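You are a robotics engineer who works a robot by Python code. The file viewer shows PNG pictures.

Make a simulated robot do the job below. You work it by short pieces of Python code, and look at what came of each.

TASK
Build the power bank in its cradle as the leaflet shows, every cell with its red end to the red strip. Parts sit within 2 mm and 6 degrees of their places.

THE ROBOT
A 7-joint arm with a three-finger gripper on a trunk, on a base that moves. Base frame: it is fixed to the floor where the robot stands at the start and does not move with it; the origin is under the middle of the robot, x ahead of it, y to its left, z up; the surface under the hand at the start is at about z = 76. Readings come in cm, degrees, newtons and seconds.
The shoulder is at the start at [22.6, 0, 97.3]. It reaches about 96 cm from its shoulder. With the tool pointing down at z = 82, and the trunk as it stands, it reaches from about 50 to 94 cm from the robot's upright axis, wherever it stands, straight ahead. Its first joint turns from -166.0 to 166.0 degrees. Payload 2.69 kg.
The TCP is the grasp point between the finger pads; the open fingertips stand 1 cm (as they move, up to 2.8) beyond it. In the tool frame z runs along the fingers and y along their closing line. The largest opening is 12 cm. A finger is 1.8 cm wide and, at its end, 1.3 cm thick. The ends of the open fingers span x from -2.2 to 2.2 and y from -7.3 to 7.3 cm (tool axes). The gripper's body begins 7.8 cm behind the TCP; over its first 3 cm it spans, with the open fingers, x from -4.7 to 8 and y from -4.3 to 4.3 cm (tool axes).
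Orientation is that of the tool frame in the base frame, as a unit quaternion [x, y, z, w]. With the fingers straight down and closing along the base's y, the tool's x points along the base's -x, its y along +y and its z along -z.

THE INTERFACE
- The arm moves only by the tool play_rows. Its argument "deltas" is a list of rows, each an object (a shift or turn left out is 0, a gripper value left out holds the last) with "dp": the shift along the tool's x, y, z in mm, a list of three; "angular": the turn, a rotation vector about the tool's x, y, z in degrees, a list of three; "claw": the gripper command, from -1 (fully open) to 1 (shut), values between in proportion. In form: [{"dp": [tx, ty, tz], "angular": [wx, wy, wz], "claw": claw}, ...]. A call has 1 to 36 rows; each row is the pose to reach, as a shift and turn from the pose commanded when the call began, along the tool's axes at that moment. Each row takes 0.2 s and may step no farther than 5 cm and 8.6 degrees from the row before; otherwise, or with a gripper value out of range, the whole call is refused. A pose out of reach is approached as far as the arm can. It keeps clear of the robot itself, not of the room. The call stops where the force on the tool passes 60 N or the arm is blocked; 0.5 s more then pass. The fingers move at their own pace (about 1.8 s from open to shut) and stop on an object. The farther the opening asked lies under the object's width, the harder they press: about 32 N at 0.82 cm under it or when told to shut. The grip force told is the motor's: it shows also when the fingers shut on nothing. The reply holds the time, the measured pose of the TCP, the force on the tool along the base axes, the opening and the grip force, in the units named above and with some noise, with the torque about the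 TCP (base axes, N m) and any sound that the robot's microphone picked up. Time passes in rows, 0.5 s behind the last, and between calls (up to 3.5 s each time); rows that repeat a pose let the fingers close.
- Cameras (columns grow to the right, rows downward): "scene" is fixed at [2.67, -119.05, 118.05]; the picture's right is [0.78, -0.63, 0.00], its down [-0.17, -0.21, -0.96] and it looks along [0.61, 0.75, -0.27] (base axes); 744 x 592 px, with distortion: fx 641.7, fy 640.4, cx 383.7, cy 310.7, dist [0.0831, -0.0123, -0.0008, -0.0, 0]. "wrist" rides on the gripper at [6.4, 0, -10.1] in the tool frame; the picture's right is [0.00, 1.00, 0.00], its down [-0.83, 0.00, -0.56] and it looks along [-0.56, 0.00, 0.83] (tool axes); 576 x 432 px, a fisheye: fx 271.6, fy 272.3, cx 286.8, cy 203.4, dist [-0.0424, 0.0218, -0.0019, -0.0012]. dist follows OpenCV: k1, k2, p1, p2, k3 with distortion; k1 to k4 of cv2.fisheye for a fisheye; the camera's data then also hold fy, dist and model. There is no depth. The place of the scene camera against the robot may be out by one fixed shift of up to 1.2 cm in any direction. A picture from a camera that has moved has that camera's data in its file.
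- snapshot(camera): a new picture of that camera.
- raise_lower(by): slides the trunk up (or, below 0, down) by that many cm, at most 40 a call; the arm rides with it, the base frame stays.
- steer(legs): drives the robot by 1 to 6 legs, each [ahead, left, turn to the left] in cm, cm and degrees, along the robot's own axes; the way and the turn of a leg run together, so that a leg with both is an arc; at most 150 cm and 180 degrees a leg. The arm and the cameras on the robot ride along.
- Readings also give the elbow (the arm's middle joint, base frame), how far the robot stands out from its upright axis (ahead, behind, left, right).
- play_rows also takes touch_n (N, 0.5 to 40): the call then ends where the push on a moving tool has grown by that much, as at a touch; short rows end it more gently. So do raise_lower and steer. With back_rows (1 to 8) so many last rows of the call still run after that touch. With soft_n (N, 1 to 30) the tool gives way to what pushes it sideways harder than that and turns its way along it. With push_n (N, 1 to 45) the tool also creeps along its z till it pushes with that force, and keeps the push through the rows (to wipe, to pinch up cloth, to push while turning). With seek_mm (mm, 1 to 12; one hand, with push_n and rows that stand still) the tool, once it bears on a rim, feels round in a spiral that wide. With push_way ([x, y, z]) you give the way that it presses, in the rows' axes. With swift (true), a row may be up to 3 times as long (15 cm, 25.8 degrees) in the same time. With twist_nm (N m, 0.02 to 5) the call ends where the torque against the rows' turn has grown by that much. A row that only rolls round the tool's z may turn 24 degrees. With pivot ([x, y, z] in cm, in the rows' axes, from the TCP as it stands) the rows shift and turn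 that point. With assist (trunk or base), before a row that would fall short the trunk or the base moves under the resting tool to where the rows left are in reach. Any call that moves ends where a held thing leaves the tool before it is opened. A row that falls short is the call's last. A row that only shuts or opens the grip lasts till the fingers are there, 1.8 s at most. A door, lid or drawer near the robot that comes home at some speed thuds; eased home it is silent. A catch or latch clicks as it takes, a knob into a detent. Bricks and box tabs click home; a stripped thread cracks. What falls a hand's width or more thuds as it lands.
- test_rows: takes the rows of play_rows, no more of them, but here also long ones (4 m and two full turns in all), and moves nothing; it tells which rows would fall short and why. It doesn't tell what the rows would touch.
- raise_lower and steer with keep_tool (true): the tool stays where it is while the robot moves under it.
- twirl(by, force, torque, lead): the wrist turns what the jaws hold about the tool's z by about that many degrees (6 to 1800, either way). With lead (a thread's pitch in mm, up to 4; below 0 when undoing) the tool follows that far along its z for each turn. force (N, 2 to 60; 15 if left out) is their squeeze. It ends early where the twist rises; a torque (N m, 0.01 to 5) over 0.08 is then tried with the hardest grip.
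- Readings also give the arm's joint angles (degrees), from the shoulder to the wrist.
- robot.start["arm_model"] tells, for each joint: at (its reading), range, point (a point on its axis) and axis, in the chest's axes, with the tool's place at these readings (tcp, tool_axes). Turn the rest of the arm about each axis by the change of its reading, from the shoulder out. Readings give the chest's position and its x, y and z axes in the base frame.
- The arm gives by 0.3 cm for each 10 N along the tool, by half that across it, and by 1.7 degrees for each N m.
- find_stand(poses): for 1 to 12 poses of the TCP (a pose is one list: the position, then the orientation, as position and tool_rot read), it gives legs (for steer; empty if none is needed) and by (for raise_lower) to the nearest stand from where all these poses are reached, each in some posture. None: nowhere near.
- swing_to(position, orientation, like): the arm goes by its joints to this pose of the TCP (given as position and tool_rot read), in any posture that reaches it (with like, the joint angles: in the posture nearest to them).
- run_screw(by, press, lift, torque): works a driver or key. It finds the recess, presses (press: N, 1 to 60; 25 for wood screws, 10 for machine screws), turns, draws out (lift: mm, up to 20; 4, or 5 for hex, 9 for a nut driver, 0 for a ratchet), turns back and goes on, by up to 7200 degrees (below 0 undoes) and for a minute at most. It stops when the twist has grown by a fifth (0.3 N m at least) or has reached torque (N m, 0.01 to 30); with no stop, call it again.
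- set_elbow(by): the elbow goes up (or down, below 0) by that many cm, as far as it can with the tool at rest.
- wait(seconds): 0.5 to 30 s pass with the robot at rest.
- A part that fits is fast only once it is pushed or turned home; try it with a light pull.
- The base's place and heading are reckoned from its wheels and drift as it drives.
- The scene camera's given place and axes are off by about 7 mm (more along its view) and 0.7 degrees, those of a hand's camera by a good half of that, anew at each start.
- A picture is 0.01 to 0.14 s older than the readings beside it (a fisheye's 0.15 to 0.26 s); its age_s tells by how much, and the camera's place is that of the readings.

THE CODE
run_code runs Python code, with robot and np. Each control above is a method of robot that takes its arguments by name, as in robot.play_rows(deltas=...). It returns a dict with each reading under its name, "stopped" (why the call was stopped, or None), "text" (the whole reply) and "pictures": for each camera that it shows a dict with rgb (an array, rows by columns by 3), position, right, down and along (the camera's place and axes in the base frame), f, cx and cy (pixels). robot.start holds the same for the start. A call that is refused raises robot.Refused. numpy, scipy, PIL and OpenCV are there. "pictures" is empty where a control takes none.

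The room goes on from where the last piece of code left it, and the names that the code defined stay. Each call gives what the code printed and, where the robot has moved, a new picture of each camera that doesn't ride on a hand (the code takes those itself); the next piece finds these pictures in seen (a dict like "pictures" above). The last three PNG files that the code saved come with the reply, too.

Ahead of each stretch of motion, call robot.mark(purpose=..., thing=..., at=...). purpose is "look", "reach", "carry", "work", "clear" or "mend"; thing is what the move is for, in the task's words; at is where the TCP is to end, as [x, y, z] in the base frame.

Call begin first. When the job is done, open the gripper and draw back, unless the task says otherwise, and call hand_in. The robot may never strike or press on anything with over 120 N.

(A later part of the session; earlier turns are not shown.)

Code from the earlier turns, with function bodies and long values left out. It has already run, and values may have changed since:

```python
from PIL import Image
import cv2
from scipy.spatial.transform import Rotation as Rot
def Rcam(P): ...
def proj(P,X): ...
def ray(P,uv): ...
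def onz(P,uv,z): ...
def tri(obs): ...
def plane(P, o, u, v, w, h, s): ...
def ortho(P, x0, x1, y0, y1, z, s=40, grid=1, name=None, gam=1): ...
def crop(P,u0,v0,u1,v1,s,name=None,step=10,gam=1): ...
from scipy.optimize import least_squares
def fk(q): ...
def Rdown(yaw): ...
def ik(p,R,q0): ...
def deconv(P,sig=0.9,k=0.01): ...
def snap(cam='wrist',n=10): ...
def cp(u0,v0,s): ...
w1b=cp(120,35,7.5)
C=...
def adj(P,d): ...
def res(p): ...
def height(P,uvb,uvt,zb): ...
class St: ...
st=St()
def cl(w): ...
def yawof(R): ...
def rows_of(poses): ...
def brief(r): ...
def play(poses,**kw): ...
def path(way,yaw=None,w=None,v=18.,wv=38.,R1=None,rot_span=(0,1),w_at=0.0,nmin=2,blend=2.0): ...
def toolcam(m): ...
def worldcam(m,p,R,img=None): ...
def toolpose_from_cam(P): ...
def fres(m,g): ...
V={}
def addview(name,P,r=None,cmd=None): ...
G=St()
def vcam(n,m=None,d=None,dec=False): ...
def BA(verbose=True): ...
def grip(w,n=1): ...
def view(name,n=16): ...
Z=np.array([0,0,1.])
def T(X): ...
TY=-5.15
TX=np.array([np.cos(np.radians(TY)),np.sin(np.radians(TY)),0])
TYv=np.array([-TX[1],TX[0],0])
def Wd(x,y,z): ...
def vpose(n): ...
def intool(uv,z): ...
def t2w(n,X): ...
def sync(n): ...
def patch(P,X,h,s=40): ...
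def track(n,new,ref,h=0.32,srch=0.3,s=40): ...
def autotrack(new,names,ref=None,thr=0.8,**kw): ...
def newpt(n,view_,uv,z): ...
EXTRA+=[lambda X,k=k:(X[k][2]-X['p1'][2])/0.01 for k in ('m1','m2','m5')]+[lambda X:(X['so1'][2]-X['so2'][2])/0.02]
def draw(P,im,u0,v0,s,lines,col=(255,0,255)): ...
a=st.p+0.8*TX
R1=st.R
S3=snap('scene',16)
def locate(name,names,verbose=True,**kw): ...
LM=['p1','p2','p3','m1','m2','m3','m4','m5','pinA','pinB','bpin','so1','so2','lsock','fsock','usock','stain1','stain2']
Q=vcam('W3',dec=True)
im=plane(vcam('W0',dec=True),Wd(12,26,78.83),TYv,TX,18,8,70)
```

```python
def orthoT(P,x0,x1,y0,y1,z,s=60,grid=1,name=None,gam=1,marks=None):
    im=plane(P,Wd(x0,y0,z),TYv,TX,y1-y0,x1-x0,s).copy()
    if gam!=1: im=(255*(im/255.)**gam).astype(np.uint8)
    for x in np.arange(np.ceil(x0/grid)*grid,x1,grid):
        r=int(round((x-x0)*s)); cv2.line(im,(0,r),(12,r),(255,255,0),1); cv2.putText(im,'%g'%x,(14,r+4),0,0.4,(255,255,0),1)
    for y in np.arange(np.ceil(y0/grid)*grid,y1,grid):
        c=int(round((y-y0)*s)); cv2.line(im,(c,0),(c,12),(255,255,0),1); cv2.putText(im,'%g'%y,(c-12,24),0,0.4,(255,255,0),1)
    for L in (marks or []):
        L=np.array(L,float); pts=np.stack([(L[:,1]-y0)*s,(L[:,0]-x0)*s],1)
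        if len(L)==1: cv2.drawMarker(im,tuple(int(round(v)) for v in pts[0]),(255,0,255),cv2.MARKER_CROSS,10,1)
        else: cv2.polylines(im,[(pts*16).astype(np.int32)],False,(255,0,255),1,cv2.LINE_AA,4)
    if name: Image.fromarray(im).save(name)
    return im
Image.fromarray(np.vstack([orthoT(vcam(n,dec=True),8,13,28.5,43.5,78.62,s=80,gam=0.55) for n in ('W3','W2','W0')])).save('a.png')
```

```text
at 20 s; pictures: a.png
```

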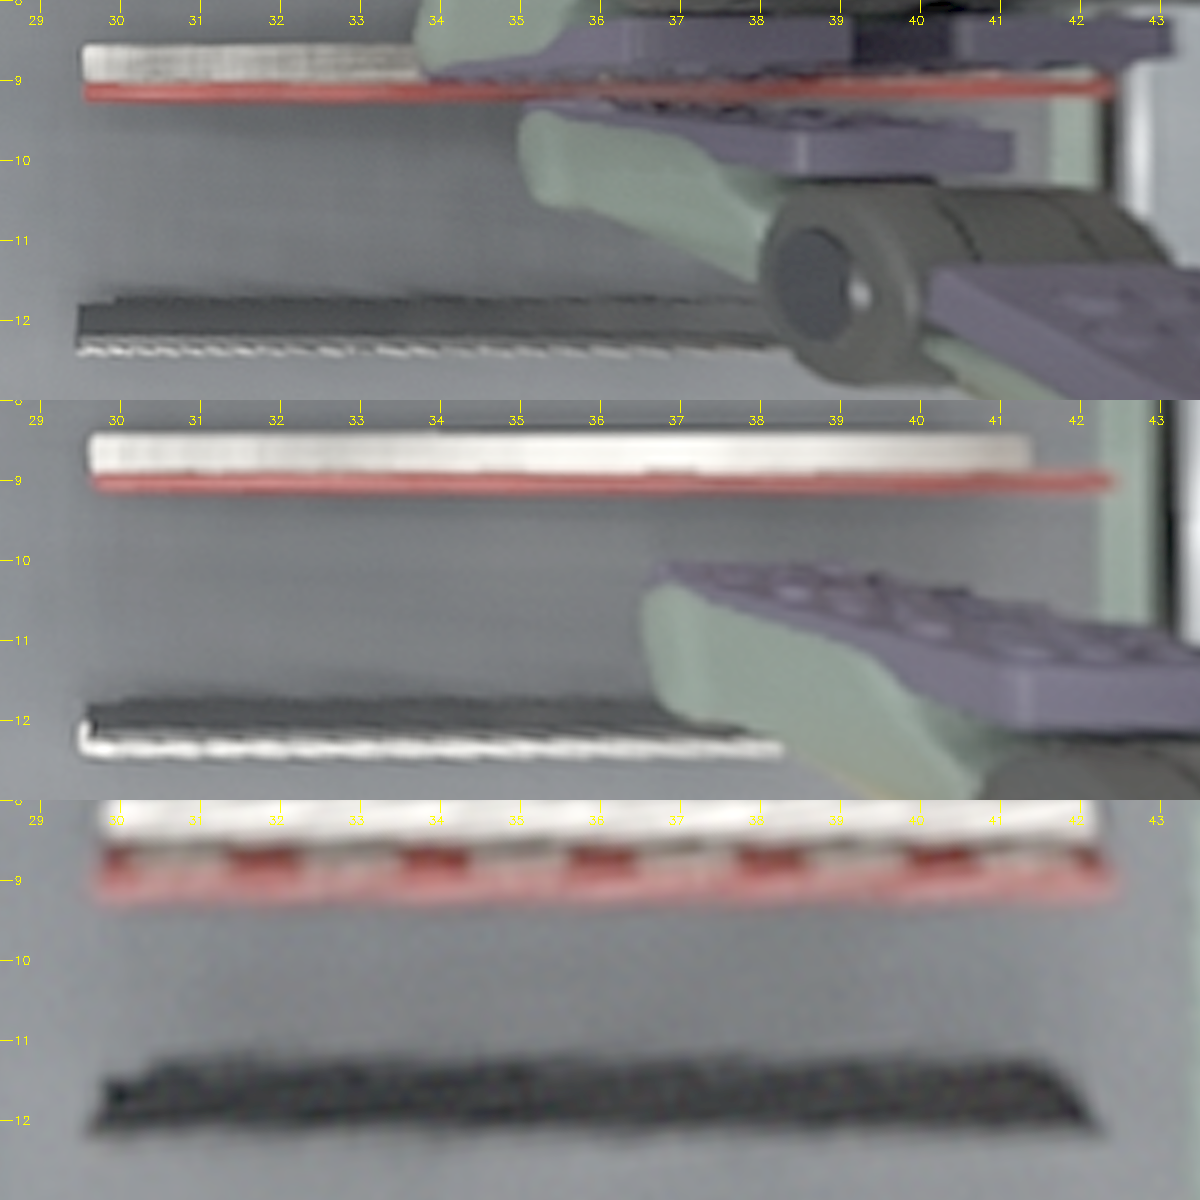

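```python
R1=st.R
p0=st.p.copy()
r=play([(p0-0.15*Z,R1,None),(p0-0.3*Z,R1,None)])
st.p=st.p+np.array([0.07,0.05,0.3])
robot.mark(purpose='reach',thing='black strip',at=[float(v) for v in Wd(12.1,35.95,81.15)])
YS=90+TY
r=play(path([st.p+5*Z,Wd(12.1,35.95,86.5),Wd(12.1,35.95,83.3)],yaw=YS,w=1.5,w_at=0.15,blend=3,v=17))
Q=view('W9',20)
autotrack('W9',['y1a','y1b','y2a','y2b','led'],ref='W2')
locate('W9',['y1a','y1b','y2a','y2b','led'],ref='W2')
Q=vcam('W9',dec=True)
orthoT(Q,9.5,15,28.5,43.5,78.62,s=90,gam=0.55,name='a.png');
```

```text
t 20.1 pos [53.91, -31.2, 81.51] yaw 84.8 z [-0.004 -0.001 -1.   ] F [-1.2, 1.7, 17.0] T [0.09, 0.12, -0.05] w 0.77 0.0 q [-47.3, 104.3, 85.2, 124.4, 75.2, 86.0, 17.8] STOP None
    joints allow a turn about the tool's z of: [150.0, -190.0]
t 23.7 pos [66.86, -1.84, 83.14] yaw 84.2 z [-0.003  0.    -1.   ] F [-0.9, 0.3, 0.0] T [-0.02, 0.0, -0.05] w 1.46 0.0 q [-67.8, 98.9, 85.0, 94.2, 80.8, 94.5, 68.2] STOP None
    joints allow a turn about the tool's z of: [100.0, -250.0]
['y1a 0.73', 'y1b 0.98', 'y2a 0.98', 'y2b 0.98', 'led 0.95']
['y1a 0.73', 'y1b 0.98', 'y2a 0.98', 'y2b 0.98', 'led 0.95']
W9 n 4 rms 0.09 T [12.194 35.977 83.103] yaw 84.55 z [-3.2e-03  3.0e-04 -1.0e+00] d [-0.05  0.07 -0.02]
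at 24 s; pictures: scene, a.png
```

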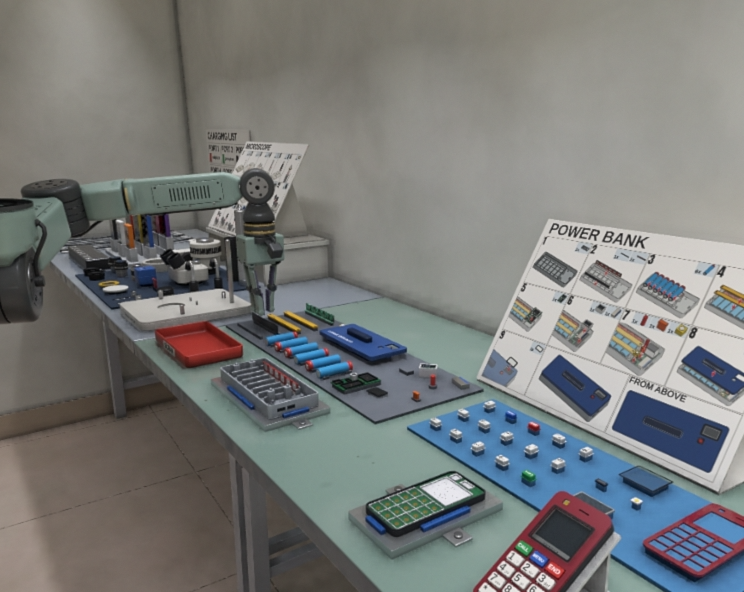

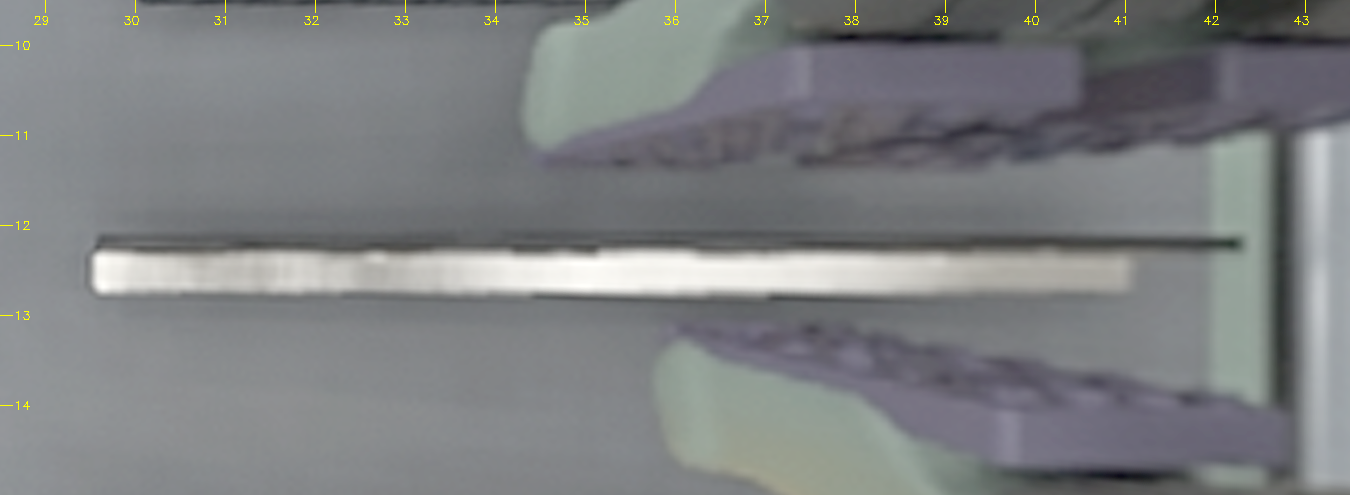

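```python
sync('W9')
ps=path([Wd(12.19,35.94,81.08)],yaw=YS,R1=Rdown(YS),v=5); ps+=[(ps[-1][0],ps[-1][1],1.0)]
r=play(ps)
if 0.15<r['gripper_width']<0.5:
    robot.mark(purpose='carry',thing='black strip',at=[float(v) for v in Wd(-5.65,5.42,82.0)])
    r=play(path([Wd(12.19,35.94,87.5),Wd(-5.65,5.42,87.5),Wd(-5.65,5.42,83.8)],blend=4,v=16))
    Q=view('W10',24); locate('W10',LM,ref='W5'); Q=vcam('W10',dec=True)
    crop(Q,150,0,390,290,4.2,'a.png',step=20); crop(Q,255,20,325,80,14,'b.png',gam=0.7); crop(Q,255,200,315,280,12,'c.png',gam=0.7)
```

```text
t 25.6 pos [66.76, -1.92, 80.96] yaw 84.7 z [ 0.003 -0.003 -1.   ] F [0.9, 0.5, -0.4] T [0.0, 0.0, 0.0] w 0.23 28.1 q [-68.2, 97.3, 86.5, 95.2, 82.4, 92.6, 67.5] STOP None
    joints allow a turn about the tool's z of: [100.0, -250.0]
t 29.3 pos [46.29, -30.67, 83.75] yaw 84.8 z [-0.    -0.003 -1.   ] F [-0.3, 0.2, 0.6] T [0.01, -0.01, -0.04] w 0.23 28.7 q [-52.2, 105.3, 77.2, 137.0, 70.4, 87.2, 8.8] STOP None
    joints allow a turn about the tool's z of: [170.0, -190.0]
['p1 0.71', 'p2 0.79', 'p3 0.91', 'm1 0.87', 'm2 0.84', 'm3 0.91', 'm4 0.00', 'm5 0.17', 'pinA 0.00', 'pinB 0.00', 'bpin 0.00', 'so1 0.58', 'so2 0.74', 'lsock 0.96', 'fsock 0.94', 'usock 0.94', 'stain1 0.98', 'stain2 0.99']
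W10 n 9 rms 0.21 T [-5.661  5.321 84.071] yaw 84.98 z [ 0.0018 -0.004  -1.    ] d [-0.07 -0.03  0.31]
at 29 s; pictures: scene, a.png, b.png, c.png
```

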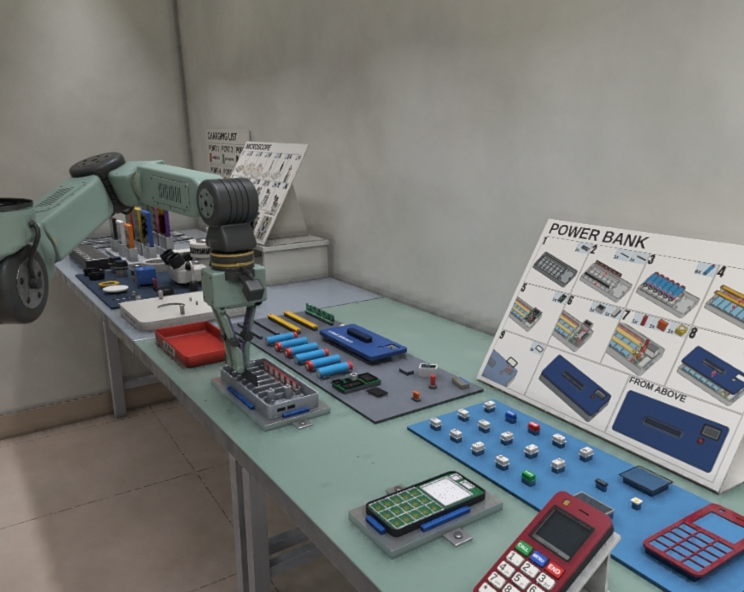

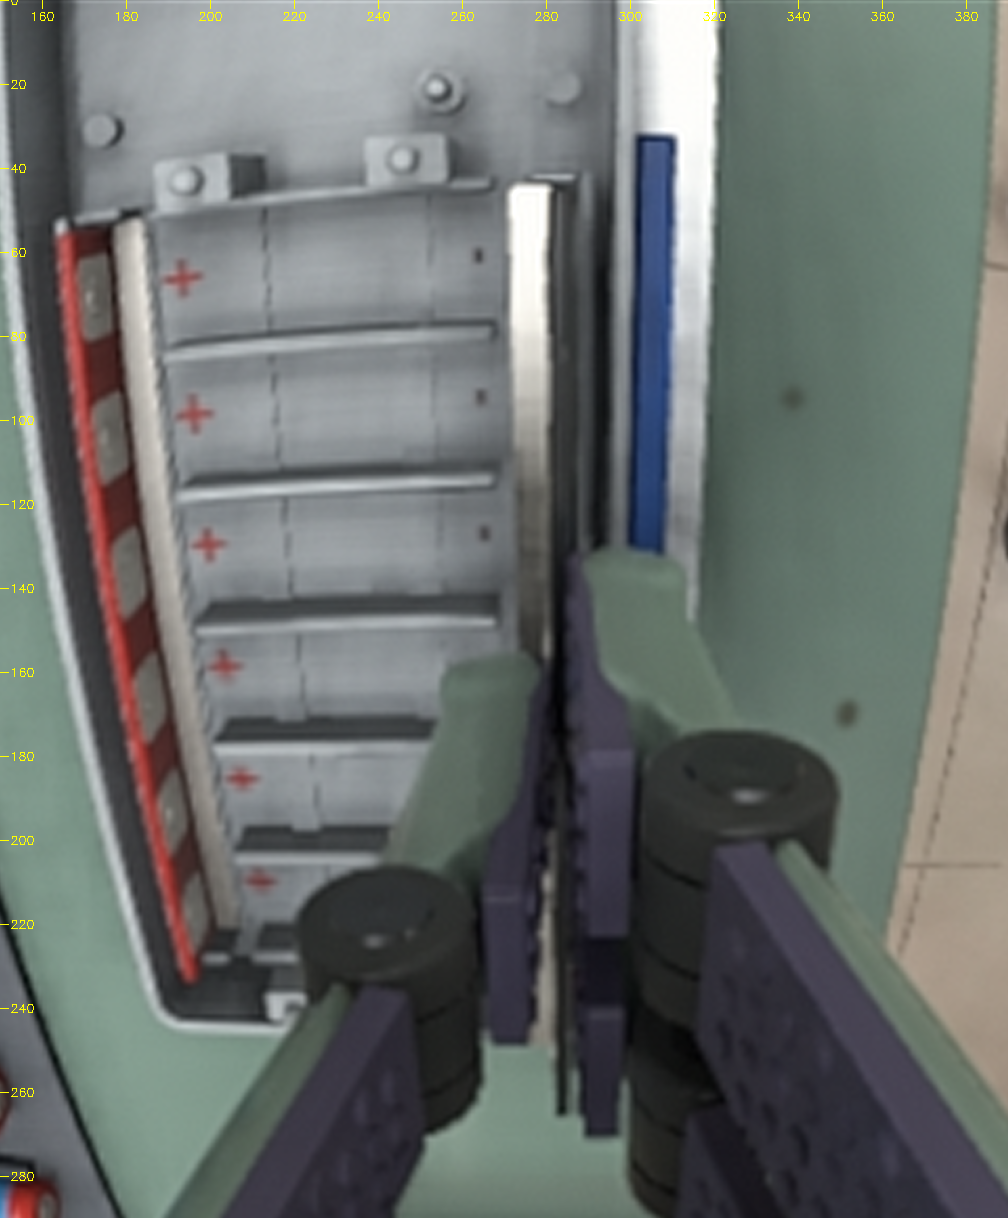

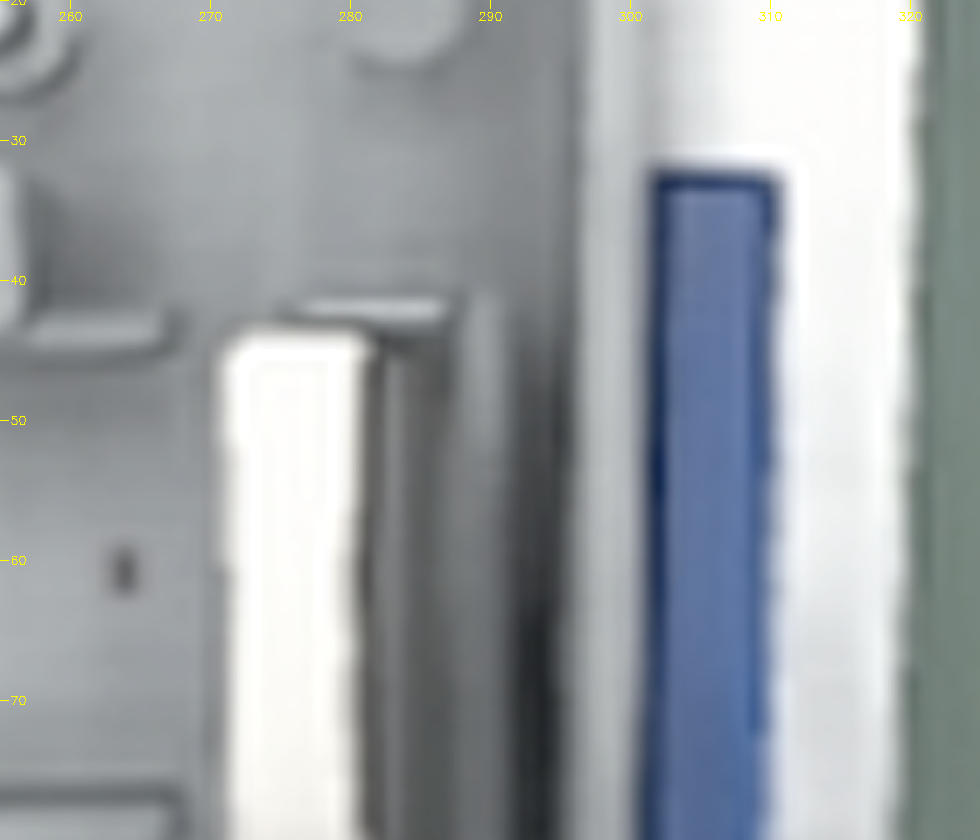

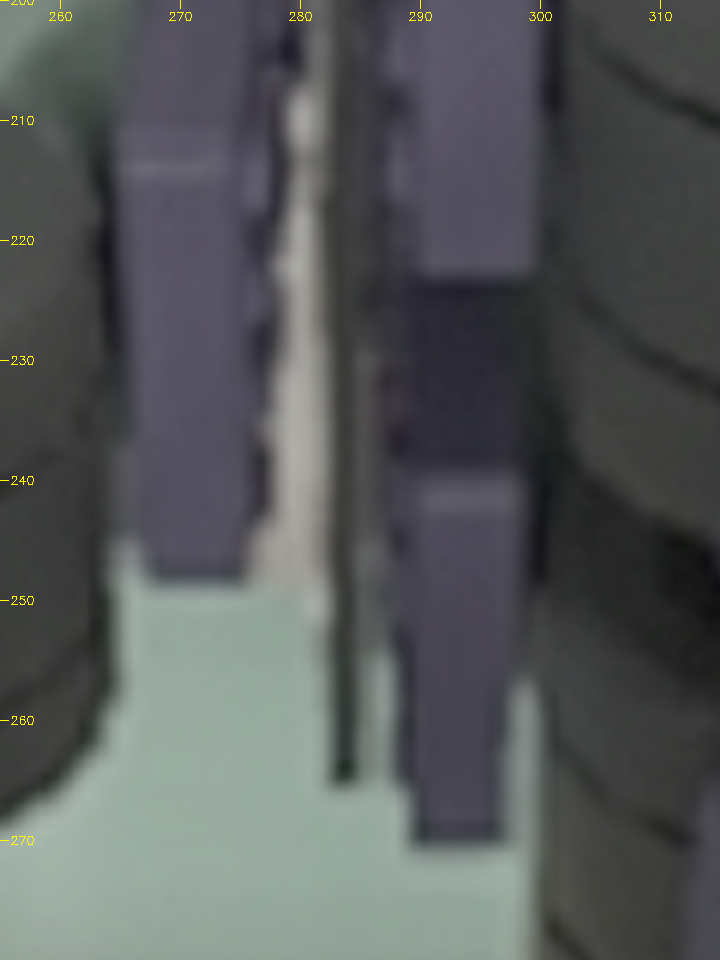

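```python
def redcent(name,uv,r=6):
    im=V[name]['img']['raw']; u,v=uv
    for it in range(3):
        u0,v0=int(round(u))-r,int(round(v))-r; p=im[v0:v0+2*r+1,u0:u0+2*r+1]
        w=(p[...,0]-(p[...,1]+p[...,2])/2); w=np.clip(w-np.median(w)-0.25*(w.max()-np.median(w)),0,None)
        yy,xx=np.mgrid[v0:v0+2*r+1,u0:u0+2*r+1]; w=w*(np.hypot(xx-u,yy-v)<r)
        u,v=(w*xx).sum()/w.sum(),(w*yy).sum()/w.sum()
    return (u,v)
a10=cp(150,0,4.2)
for n,xy in dict(pinA=(186,181),pinB=(403,158),bpin=(437,88),so1=(562,88),so2=(101,129)).items(): C[n]['W10']=a10(*xy)
for n,xy in dict(p1=(182,279),p2=(194,413),p3=(208,545)).items(): C[n]['W10']=redcent('W10',a10(*xy))
for n,xy,w1 in (('p4',(225,665),(815,464)),('p5',(242,778),(934,467)),('p6',(259,881),(1053,471))):
    C[n]={'W10':redcent('W10',a10(*xy),5),'W1':redcent('W1',w1b(*w1),4)}; EXTRA.append(lambda X,k=n:(X[k][2]-X['p1'][2])/0.01)
for vn in ('W5','W6','W7','W8'):
    for n in ('p1','p2'): C[n][vn]=redcent(vn,proj(vcam(vn),G.X[n])[0],7)
    for n in ('bpin',): C[n].pop(vn,None) if vn!='W5' else None
BA()
for n in ['p1','p2','p3','p4','p5','p6','m1','m5','pinA','pinB','bpin','so1','so2','stain1','cr1','mat1','usock','tube']: print(n,T(G.X[n]))
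Q=vcam('W10',dec=True); p,R=vpose('W10'); print(T(p),yawof(R),R[:,2])
b10=cp(255,20,14); c10=cp(255,200,12)
top=intool([(283.4,43.4),(283.4,265.4)],2.42); foot=intool([(271,43.4),(278,249)],4.05); print(top,foot)
print('top',T(t2w('W10',top)),'foot',T(t2w('W10',foot)))
print('stop',T(onz(Q,[(281,43)],78.0)),'backwall',T(onz(Q,[(287.6,45),(291.2,45),(287.8,120),(290.8,120)],78.3)))
print('red',T(onz(Q,[a10(64,232),a10(192,978)],78.72)))
```

```text
m [-6.310e-02  1.363e-01  5.422e-01  2.000e-04 -4.200e-03 -6.000e-04] s [ 0.11  -0.611 -0.346  0.001  0.011 -0.008] g [2.78 4.62 0.85 1.28 0.02 0.2 ]
W0 rms 0.28 [ 0.146  0.059 -0.026  0.001  0.     0.001] []
W1 rms 0.22 [ 0.003 -0.037 -0.068 -0.    -0.001 -0.   ] []
W2 rms 0.21 [ 0.01   0.024  0.026  0.     0.    -0.001] []
W4 rms 0.17 [ 0.021 -0.029 -0.015  0.     0.001 -0.   ] []
W5 rms 0.16 [ 0.082  0.032 -0.022  0.     0.    -0.001] []
W6 rms 0.10 [-0.027 -0.005  0.093 -0.    -0.     0.   ] []
W7 rms 0.15 [-0.005 -0.035 -0.052  0.    -0.001  0.   ] []
W8 rms 0.18 [-0.031  0.041 -0.041 -0.    -0.001  0.   ] []
W9 rms 0.08 [-0.019  0.039 -0.015 -0.     0.     0.001] []
W10 rms 0.12 [-0.033 -0.028  0.268 -0.     0.     0.   ] []
S rms 0.27  []
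p1 [[2.9000e-02 1.0000e-02 7.7034e+01]]
p2 [[2.5000e-02 2.1600e+00 7.7034e+01]]
p3 [[3.6000e-02 4.3020e+00 7.7033e+01]]
p4 [[2.6000e-02 6.4470e+00 7.7034e+01]]
p5 [[3.3000e-02 8.6010e+00 7.7033e+01]]
p6 [[2.5000e-02 1.0760e+01 7.7034e+01]]
m1 [[-4.3890e+00  1.3000e-02  7.7034e+01]]
m5 [[-4.372  8.548 77.034]]
pinA [[-0.846 -1.441 79.204]]
pinB [[-3.657 -1.431 79.205]]
bpin [[-3.906 -2.489 77.677]]
so1 [[-5.566 -2.49  77.34 ]]
so2 [[ 1.063 -2.489 77.338]]
stain1 [[-9.174  2.346 75.77 ]]
cr1 [[-7.654 -7.953 76.721]]
mat1 [[  6.681 -14.904  76.074]]
usock [[ 9.969 -3.042 77.121]]
tube [[11.709 -0.88  77.859]]
[[-5.622  5.329 84.029]] 84.96920605691965 [ 9.39476812e-04 -4.01286073e-03 -9.99991507e-01]
[[ 6.37599145 -0.01009685  2.42      ]
 [-6.60957388 -0.0792249   2.42      ]] [[ 6.38330113 -0.6255024   4.05      ]
 [-6.68889692 -0.4700246   4.05      ]]
top [[-5.595 -1.056 81.634]
 [-5.553 11.93  81.583]] foot [[-4.978 -1.068 80.005]
 [-5.16  12.003 79.954]]
stop [[-5.414 -1.091 78.   ]] backwall [[-5.777 -0.973 78.3  ]
 [-5.972 -0.974 78.3  ]
 [-5.804  3.472 78.3  ]
 [-5.979  3.471 78.3  ]]
red [[ 1.127 -1.    78.72 ]
 [ 1.096 11.72  78.72 ]]
at 29 s; pictures: none, as the robot has not moved
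```

```python
s=robot.snapshot(camera='wrist'); print({k:v for k,v in s.items() if k!='pictures'}, s['pictures']['wrist']['age_s'], s['pictures']['wrist']['position'], V['W10']['img']['position'])
Q=view('W11',24)
print(np.abs(V['W11']['img']['raw']-V['W10']['img']['raw']).mean())
LM=['p1','p2','p3','p4','p5','p6','m1','m2','m3','m4','m5','pinA','pinB','bpin','so1','so2','lsock','fsock','usock','stain1','stain2']
locate('W11',LM,ref='W10')
```

```text
{'stopped': None, 'text': 'taken', 'taken': ''} 0.188 [ 45.72 -36.96  93.95] [ 45.72 -36.96  93.95]
3.1069558
['p1 0.99', 'p2 0.99', 'p3 1.00', 'p4 0.99', 'p5 1.00', 'p6 0.99', 'm1 0.98', 'm2 0.99', 'm3 0.99', 'm4 0.00', 'm5 0.17', 'pinA 1.00', 'pinB 0.99', 'bpin 0.99', 'so1 1.00', 'so2 0.99', 'lsock 0.99', 'fsock 0.99', 'usock 0.98', 'stain1 0.99', 'stain2 0.99']
W11 n 19 rms 0.11 T [-5.622  5.331 84.039] yaw 84.97 z [ 6.0e-04 -4.3e-03 -1.0e+00] d [-0.03 -0.03  0.28]
at 29 s; pictures: none, as the robot has not moved
```

```python
p,R=vpose('W10'); st.p=p.copy(); st.p[2]=83.78; st.R=R
R1=Rot.from_euler('z',0.19,degrees=True).as_matrix()@R
a=st.p-0.075*TX+0.07*TYv
ps=[(a-Z*d,R1,None) for d in (0.1,0.4,0.8,1.15,1.4,1.6,1.75,1.9,2.0)]
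r=play(ps,touch_n=3)
Q=view('W12',24); locate('W12',LM,ref='W10')
crop(Q,255,20,325,80,14,'b.png',gam=0.7); crop(Q,255,200,315,280,12,'c.png',gam=0.7)
S3=snap('scene',16); crop(deconv(S3,0.7,0.015),210,340,300,415,12,'a.png')
```

```text
t 31.9 pos [46.24, -30.58, 81.75] yaw 84.9 z [ 0.001 -0.004 -1.   ] F [0.8, -0.9, 0.4] T [0.03, -0.04, 0.01] w 0.23 28.1 q [-52.0, 104.3, 80.3, 138.1, 73.5, 85.6, 8.2] STOP stopped in row 9: the force on the tool changed by as much as was asked; the commanded pose now lies on the row's line, as far along as the tool got
    joints allow a turn about the tool's z of: [170.0, -180.0] | stopped in row 9: the force on the tool changed by as much as was asked; the commanded pose now lies on the row's line, as far along as the tool got
['p1 0.97', 'p2 0.97', 'p3 0.95', 'p4 0.91', 'p5 0.97', 'p6 0.78', 'm1 0.86', 'm2 0.88', 'm3 0.94', 'm4 0.00', 'm5 0.02', 'pinA 0.93', 'pinB 0.93', 'bpin 0.93', 'so1 0.96', 'so2 0.97', 'lsock 0.98', 'fsock 0.99', 'usock 0.94', 'stain1 0.97', 'stain2 0.99']
W12 n 18 rms 0.13 T [-5.701  5.332 81.811] yaw 84.95 z [ 0.0014 -0.0048 -1.    ] d [-0.01 -0.03  0.01]
at 32 s; pictures: scene, b.png, c.png, a.png
```

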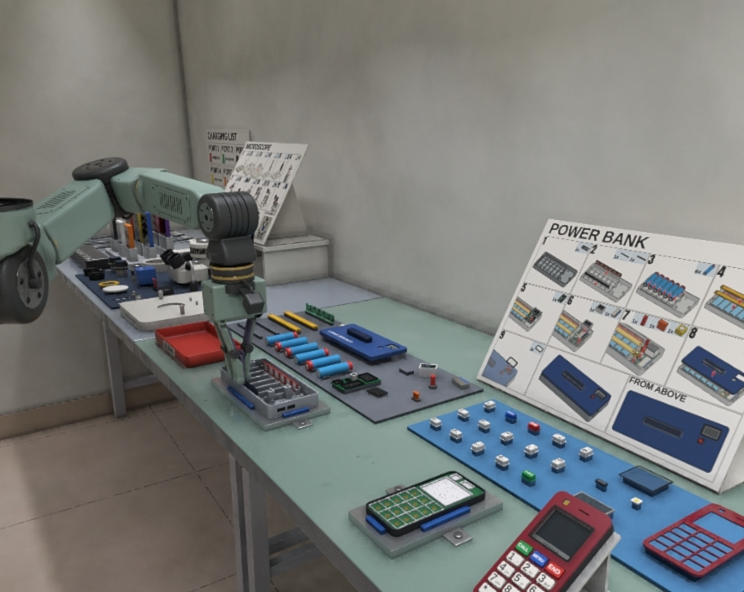

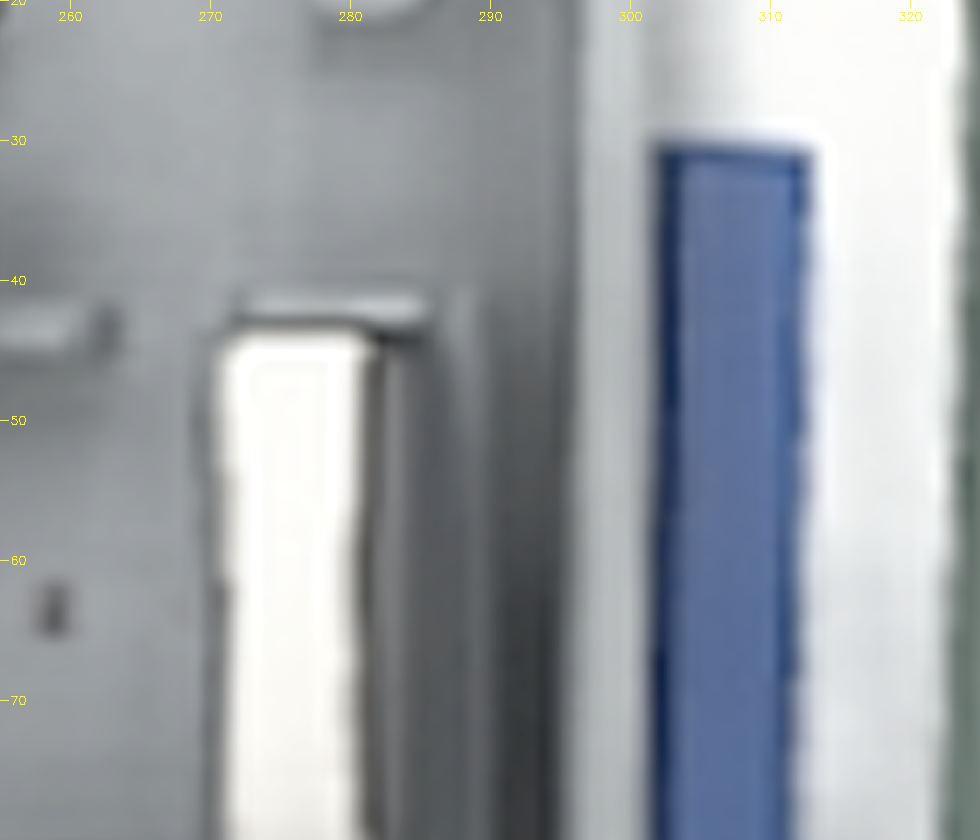

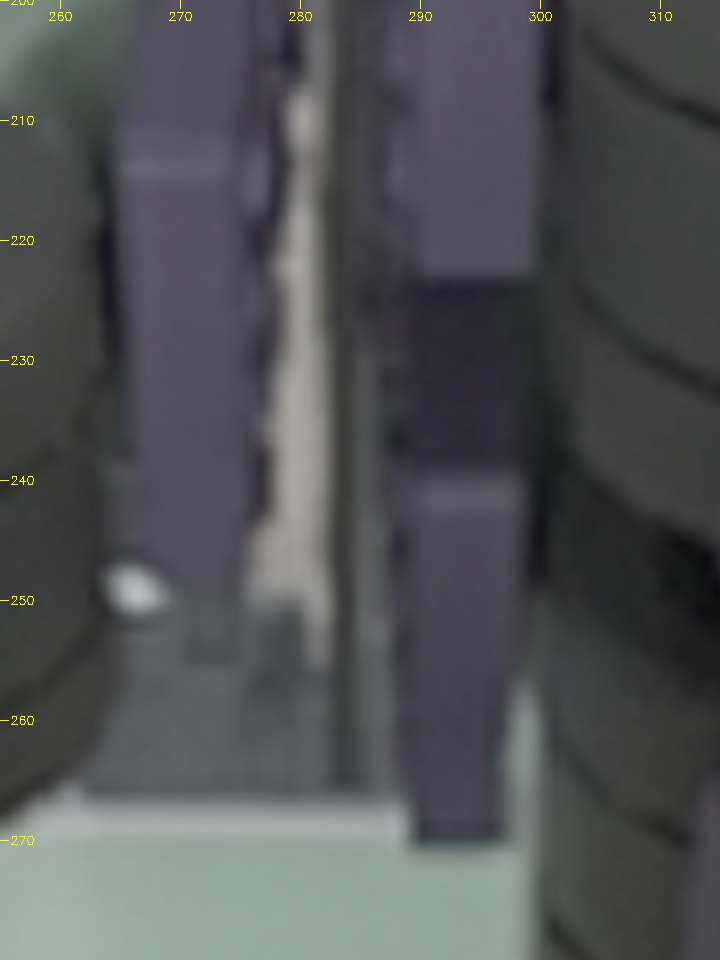

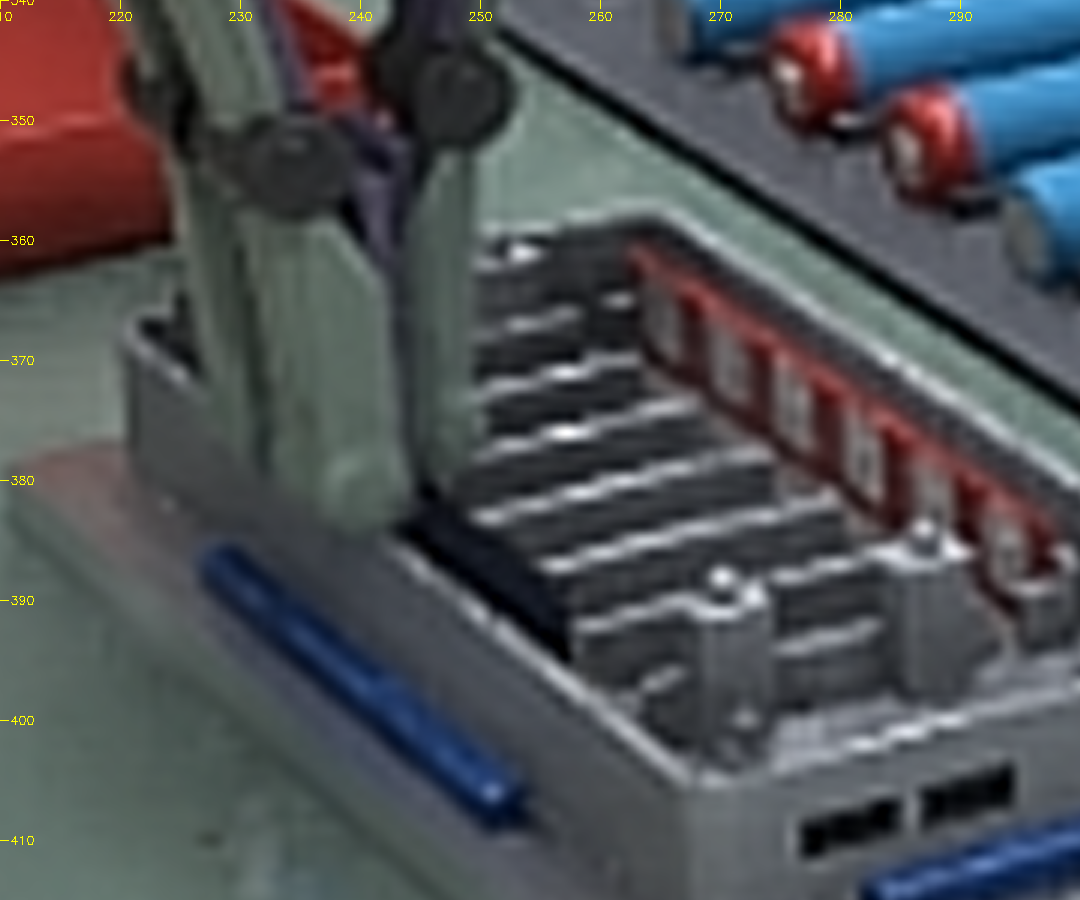

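```python
sync('W12')
robot.mark(purpose='clear',thing='black strip',at=[float(v) for v in st.p])
r=play([(st.p+0.04*Z,st.R,cl(0.9)),(st.p+0.04*Z,st.R,None)])
Q=view('W13',24); locate('W13',LM,ref='W10'); Q=vcam('W13',dec=True)
a=crop(Q,255,20,315,140,7,gam=0.7); b=crop(Q,255,160,315,280,7,gam=0.7); Image.fromarray(np.hstack([a,b])).save('a.png')
Image.fromarray(np.vstack([orthoT(vcam(n,dec=True),8,18,1,29,77.05,s=50,gam=0.8) for n in ('W1','W4')])).save('b.png')
```

```text
t 32.4 pos [46.31, -30.57, 81.75] yaw 84.9 z [ 0.001 -0.004 -1.   ] F [1.1, -1.0, 1.2] T [0.02, -0.01, 0.0] w 0.76 0.0 q [-52.0, 104.3, 80.2, 138.1, 73.4, 85.6, 8.2] STOP None
    joints allow a turn about the tool's z of: [170.0, -180.0]
['p1 0.97', 'p2 0.97', 'p3 0.96', 'p4 0.96', 'p5 0.97', 'p6 0.70', 'm1 0.87', 'm2 0.88', 'm3 0.93', 'm4 0.00', 'm5 0.00', 'pinA 0.95', 'pinB 0.93', 'bpin 0.95', 'so1 0.97', 'so2 0.97', 'lsock 0.98', 'fsock 0.99', 'usock 0.96', 'stain1 0.97', 'stain2 0.55']
W13 n 17 rms 0.22 T [-5.607  5.329 81.884] yaw 84.91 z [-8.0e-04 -4.2e-03 -1.0e+00] d [ 0.03 -0.05  0.06]
at 32 s; pictures: scene, a.png, b.png
```

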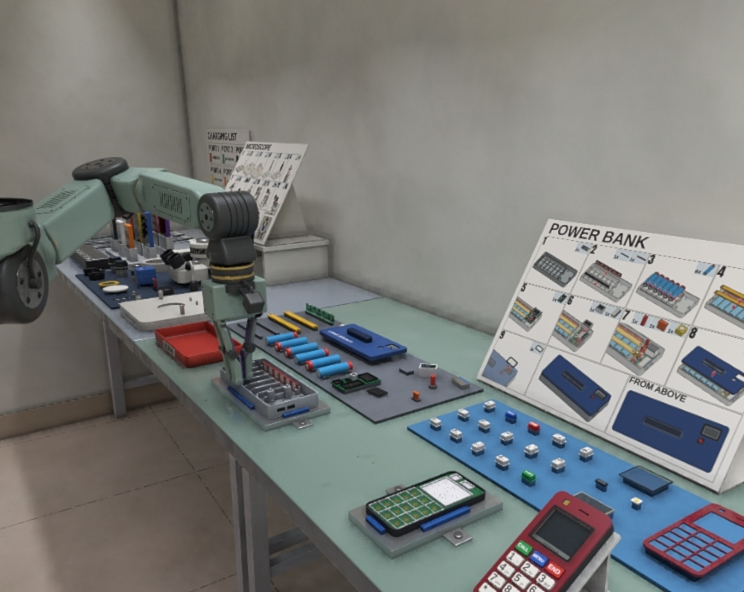

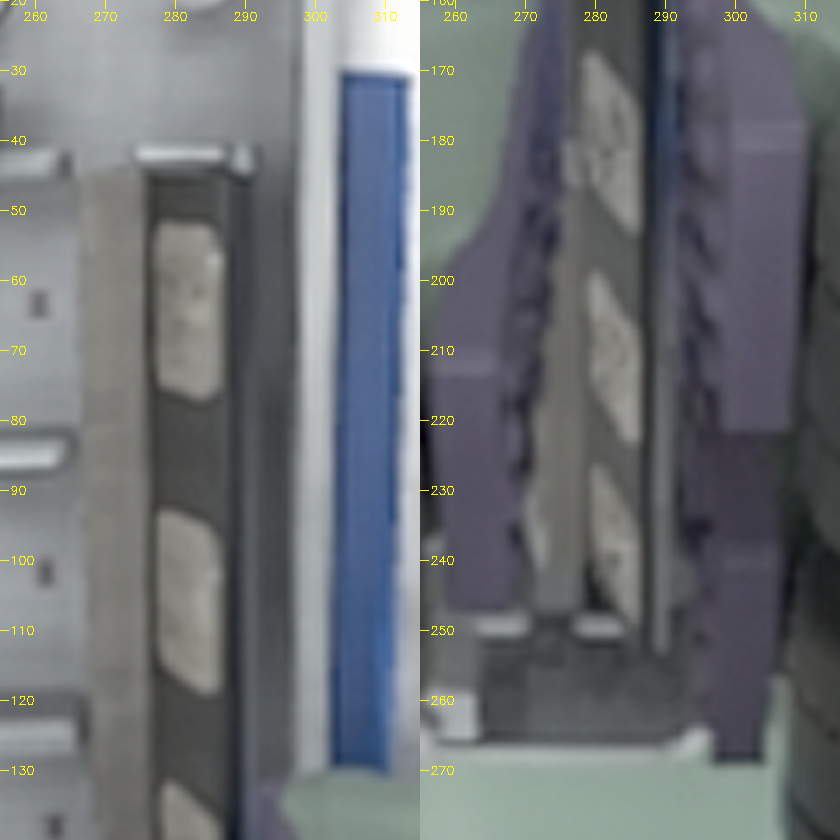

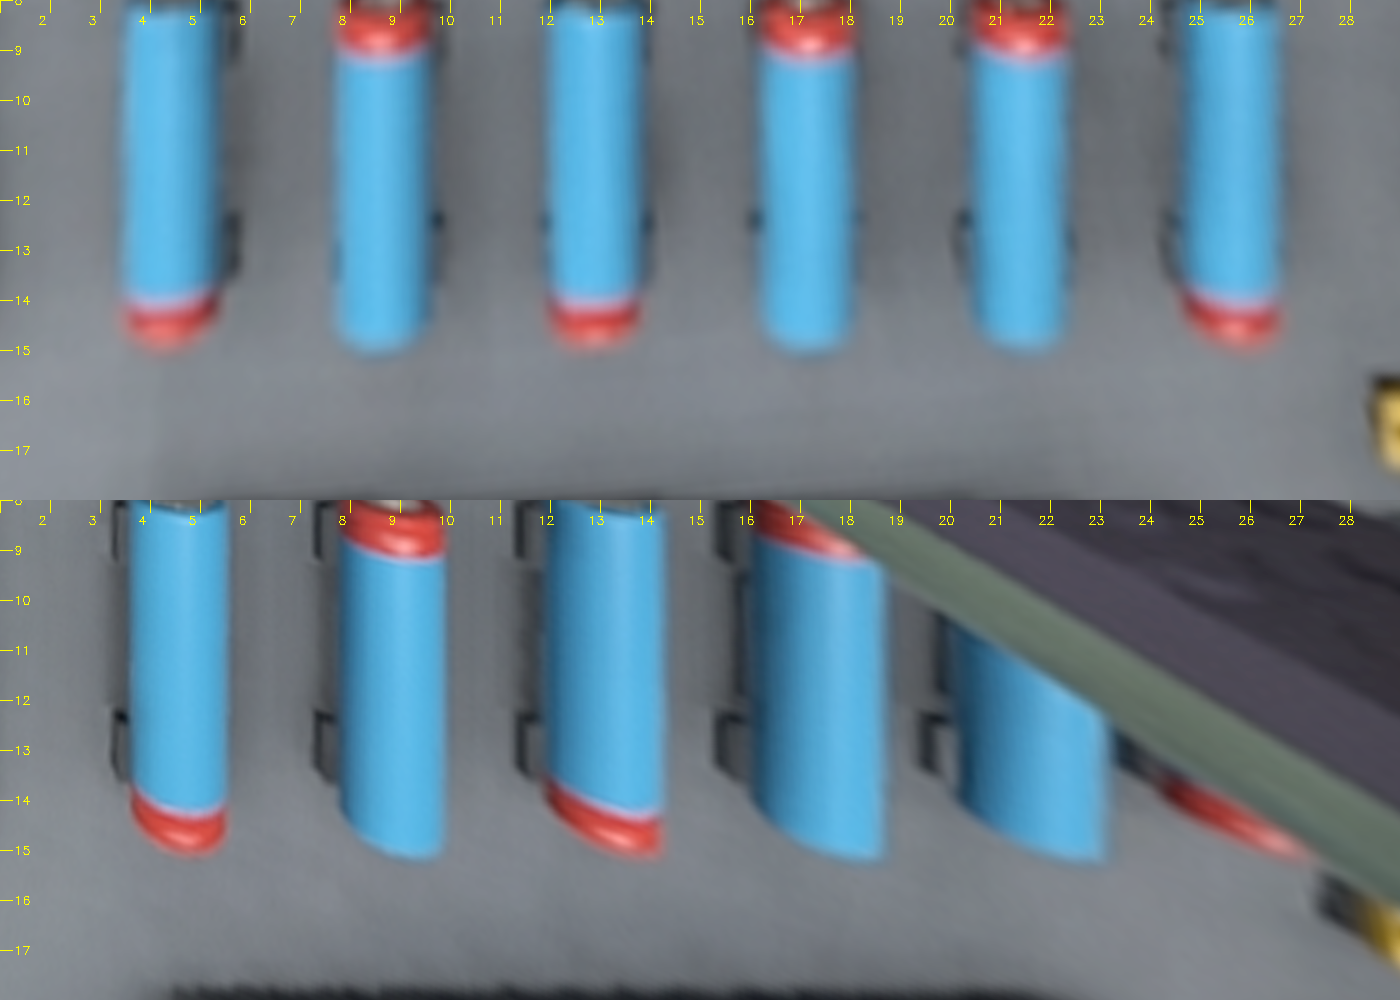

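```python
r=robot.wait(seconds=0.5); brief(r); st.r=r
Q=view('W14',24); locate('W14',LM,ref='W10'); Q=vcam('W14',dec=True)
a=crop(Q,255,20,315,140,7,gam=0.7); b=crop(Q,255,160,315,280,7,gam=0.7); Image.fromarray(np.hstack([a,b])).save('a.png')
S3=snap('scene',16); crop(deconv(S3,0.7,0.015),210,340,300,415,12,'b.png',gam=0.8)
```

```text
t 32.9 pos [46.3, -30.57, 81.75] yaw 84.9 z [ 0.001 -0.004 -1.   ] F [1.8, 0.8, 2.1] T [0.01, -0.01, 0.01] w 0.76 0.2 q [-52.0, 104.3, 80.2, 138.1, 73.5, 85.6, 8.2] STOP None
    mean force: [1.05, -0.55, 2.09]
['p1 0.97', 'p2 0.97', 'p3 0.96', 'p4 0.95', 'p5 0.97', 'p6 0.70', 'm1 0.87', 'm2 0.89', 'm3 0.90', 'm4 0.00', 'm5 0.00', 'pinA 0.95', 'pinB 0.93', 'bpin 0.93', 'so1 0.97', 'so2 0.97', 'lsock 0.98', 'fsock 0.98', 'usock 0.97', 'stain1 0.97', 'stain2 0.00']
W14 n 17 rms 0.22 T [-5.612  5.331 81.882] yaw 84.89 z [-7.0e-04 -4.2e-03 -1.0e+00] d [ 0.03 -0.05  0.06]
at 33 s; pictures: scene, a.png, b.png
```

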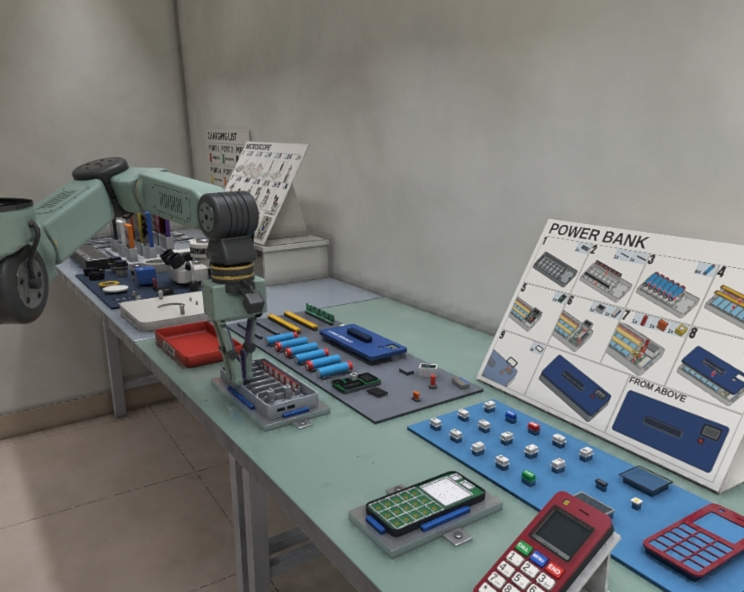

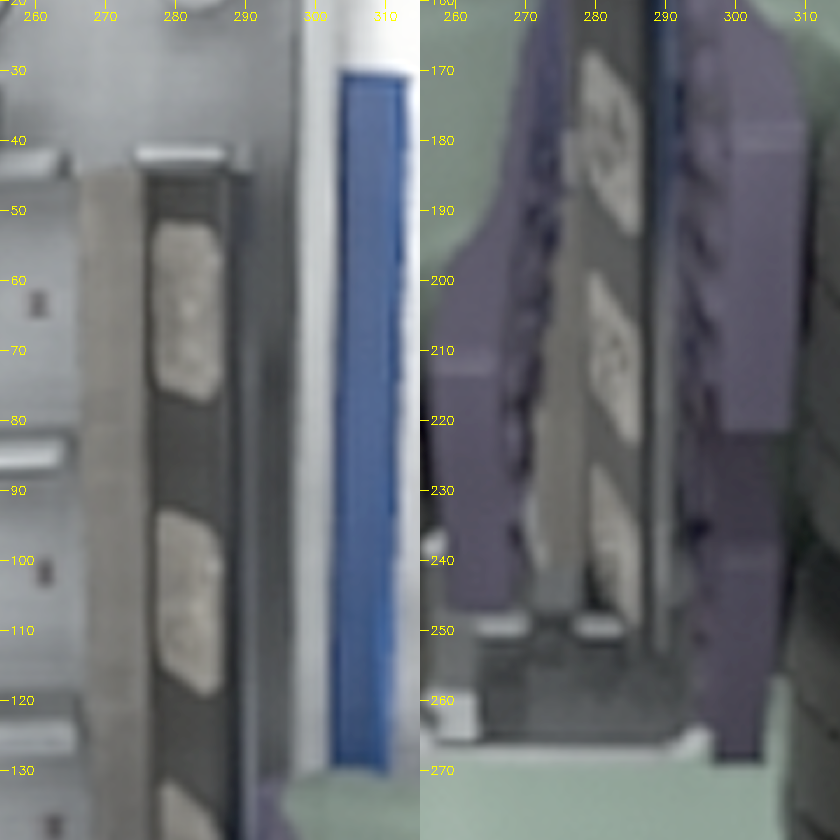

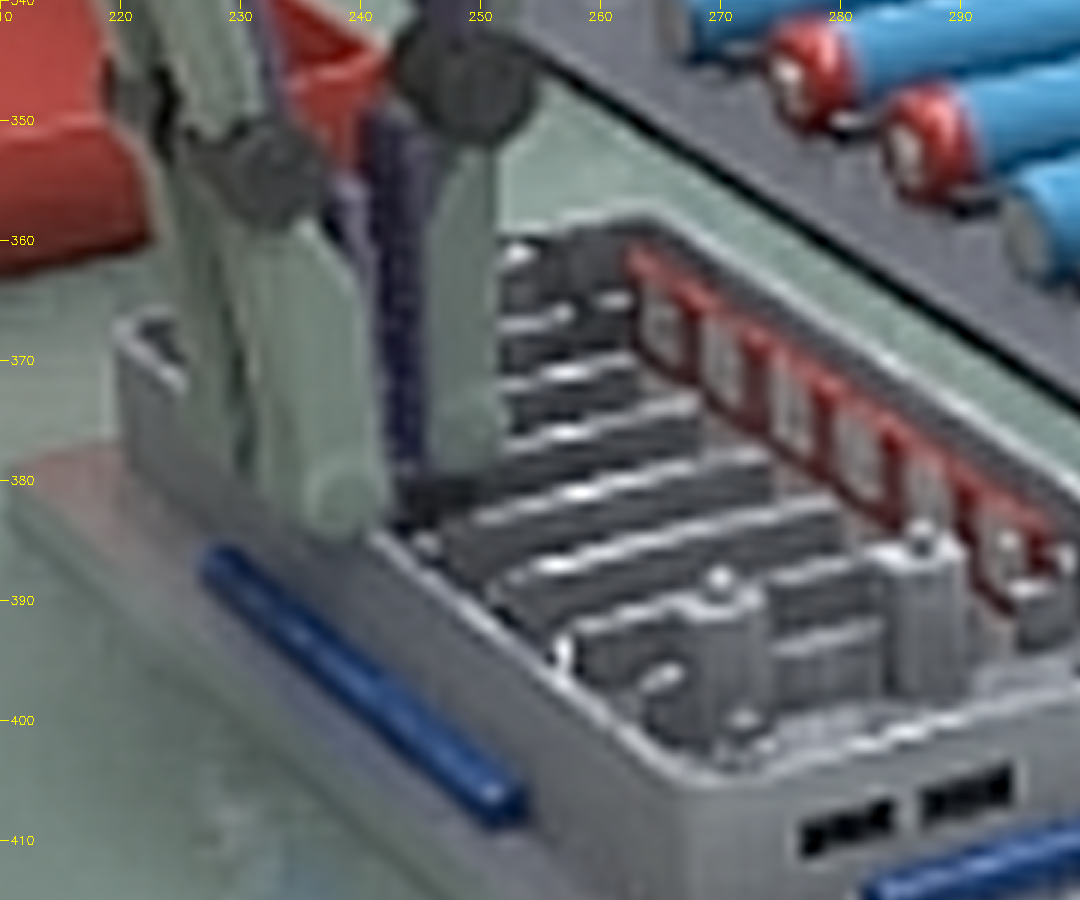

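```python
LMC=['p1','p2','p3','p4','p5','p6','m1','m2','m3','m4','m5','pinA','pinB','bpin','so1','so2']
locate('W14',LMC,ref='W10'); Q=vcam('W14',dec=True)
print('top',T(onz(Q,[(287,60),(290.5,60)],78.62)),'corner',T(onz(Q,[(276,60),(278,230)],77.2)),'front',T(onz(Q,[(266.3,60),(271.5,235)],77.35)))
print('ribs',T(onz(Q,[(258,85),(258,124.5)],78.0)))
sync('W14')
robot.mark(purpose='mend',thing='black strip',at=[float(v) for v in Wd(-6.65,4.3,80.3)])
R1=Rdown(YS); a=Wd(-6.05,4.3,82.2)
ps=[(st.p+0.3*Z,st.R,None),((st.p+a)/2+0.25*Z,R1,cl(2.3)),(a,R1,None),(a-0.3*Z,R1,None),(a-0.6*Z,R1,None),(a-0.7*Z,R1,None)]
r=play(ps)
Q=view('W15',20); locate('W15',LMC,ref='W10'); Q=vcam('W15',dec=True)
crop(Q,190,10,350,200,6,'a.png',gam=0.7)
```

```text
['p1 0.98', 'p2 0.97', 'p3 0.96', 'p4 0.95', 'p5 0.96', 'p6 0.70', 'm1 0.87', 'm2 0.90', 'm3 0.91', 'm4 0.00', 'm5 0.00', 'pinA 0.95', 'pinB 0.93', 'bpin 0.93', 'so1 0.97', 'so2 0.96']
W14 n 13 rms 0.17 T [-5.617  5.338 81.876] yaw 84.82 z [ 0.0016 -0.0052 -1.    ] d [ 0.03 -0.04  0.05]
top [[-5.756 -0.242 78.62 ]
 [-5.916 -0.243 78.62 ]] corner [[-5.194 -0.163 77.2  ]
 [-5.143 10.782 77.2  ]] front [[-4.71  -0.183 77.35 ]
 [-4.695 11.106 77.35 ]]
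ribs [[-4.326  1.057 78.   ]
 [-4.255  3.165 78.   ]]
t 34.5 pos [45.79, -31.62, 81.51] yaw 84.7 z [-0.005  0.006 -1.   ] F [0.8, -0.1, -0.3] T [-0.02, 0.04, 0.0] w 2.27 0.0 q [-49.9, 104.7, 81.1, 138.2, 73.5, 85.1, 6.3] STOP None
    joints allow a turn about the tool's z of: [170.0, -180.0]
['p1 0.96', 'p2 0.98', 'p3 0.96', 'p4 0.92', 'p5 0.21', 'p6 0.00', 'm1 0.89', 'm2 0.84', 'm3 0.52', 'm4 0.34', 'm5 0.36', 'pinA 0.92', 'pinB 0.92', 'bpin 0.86', 'so1 0.97', 'so2 0.94']
W15 n 11 rms 0.19 T [-6.073  4.316 81.541] yaw 84.87 z [-0.0048  0.002  -1.    ] d [-0.01 -0.09 -0.  ]
at 35 s; pictures: scene, a.png
```

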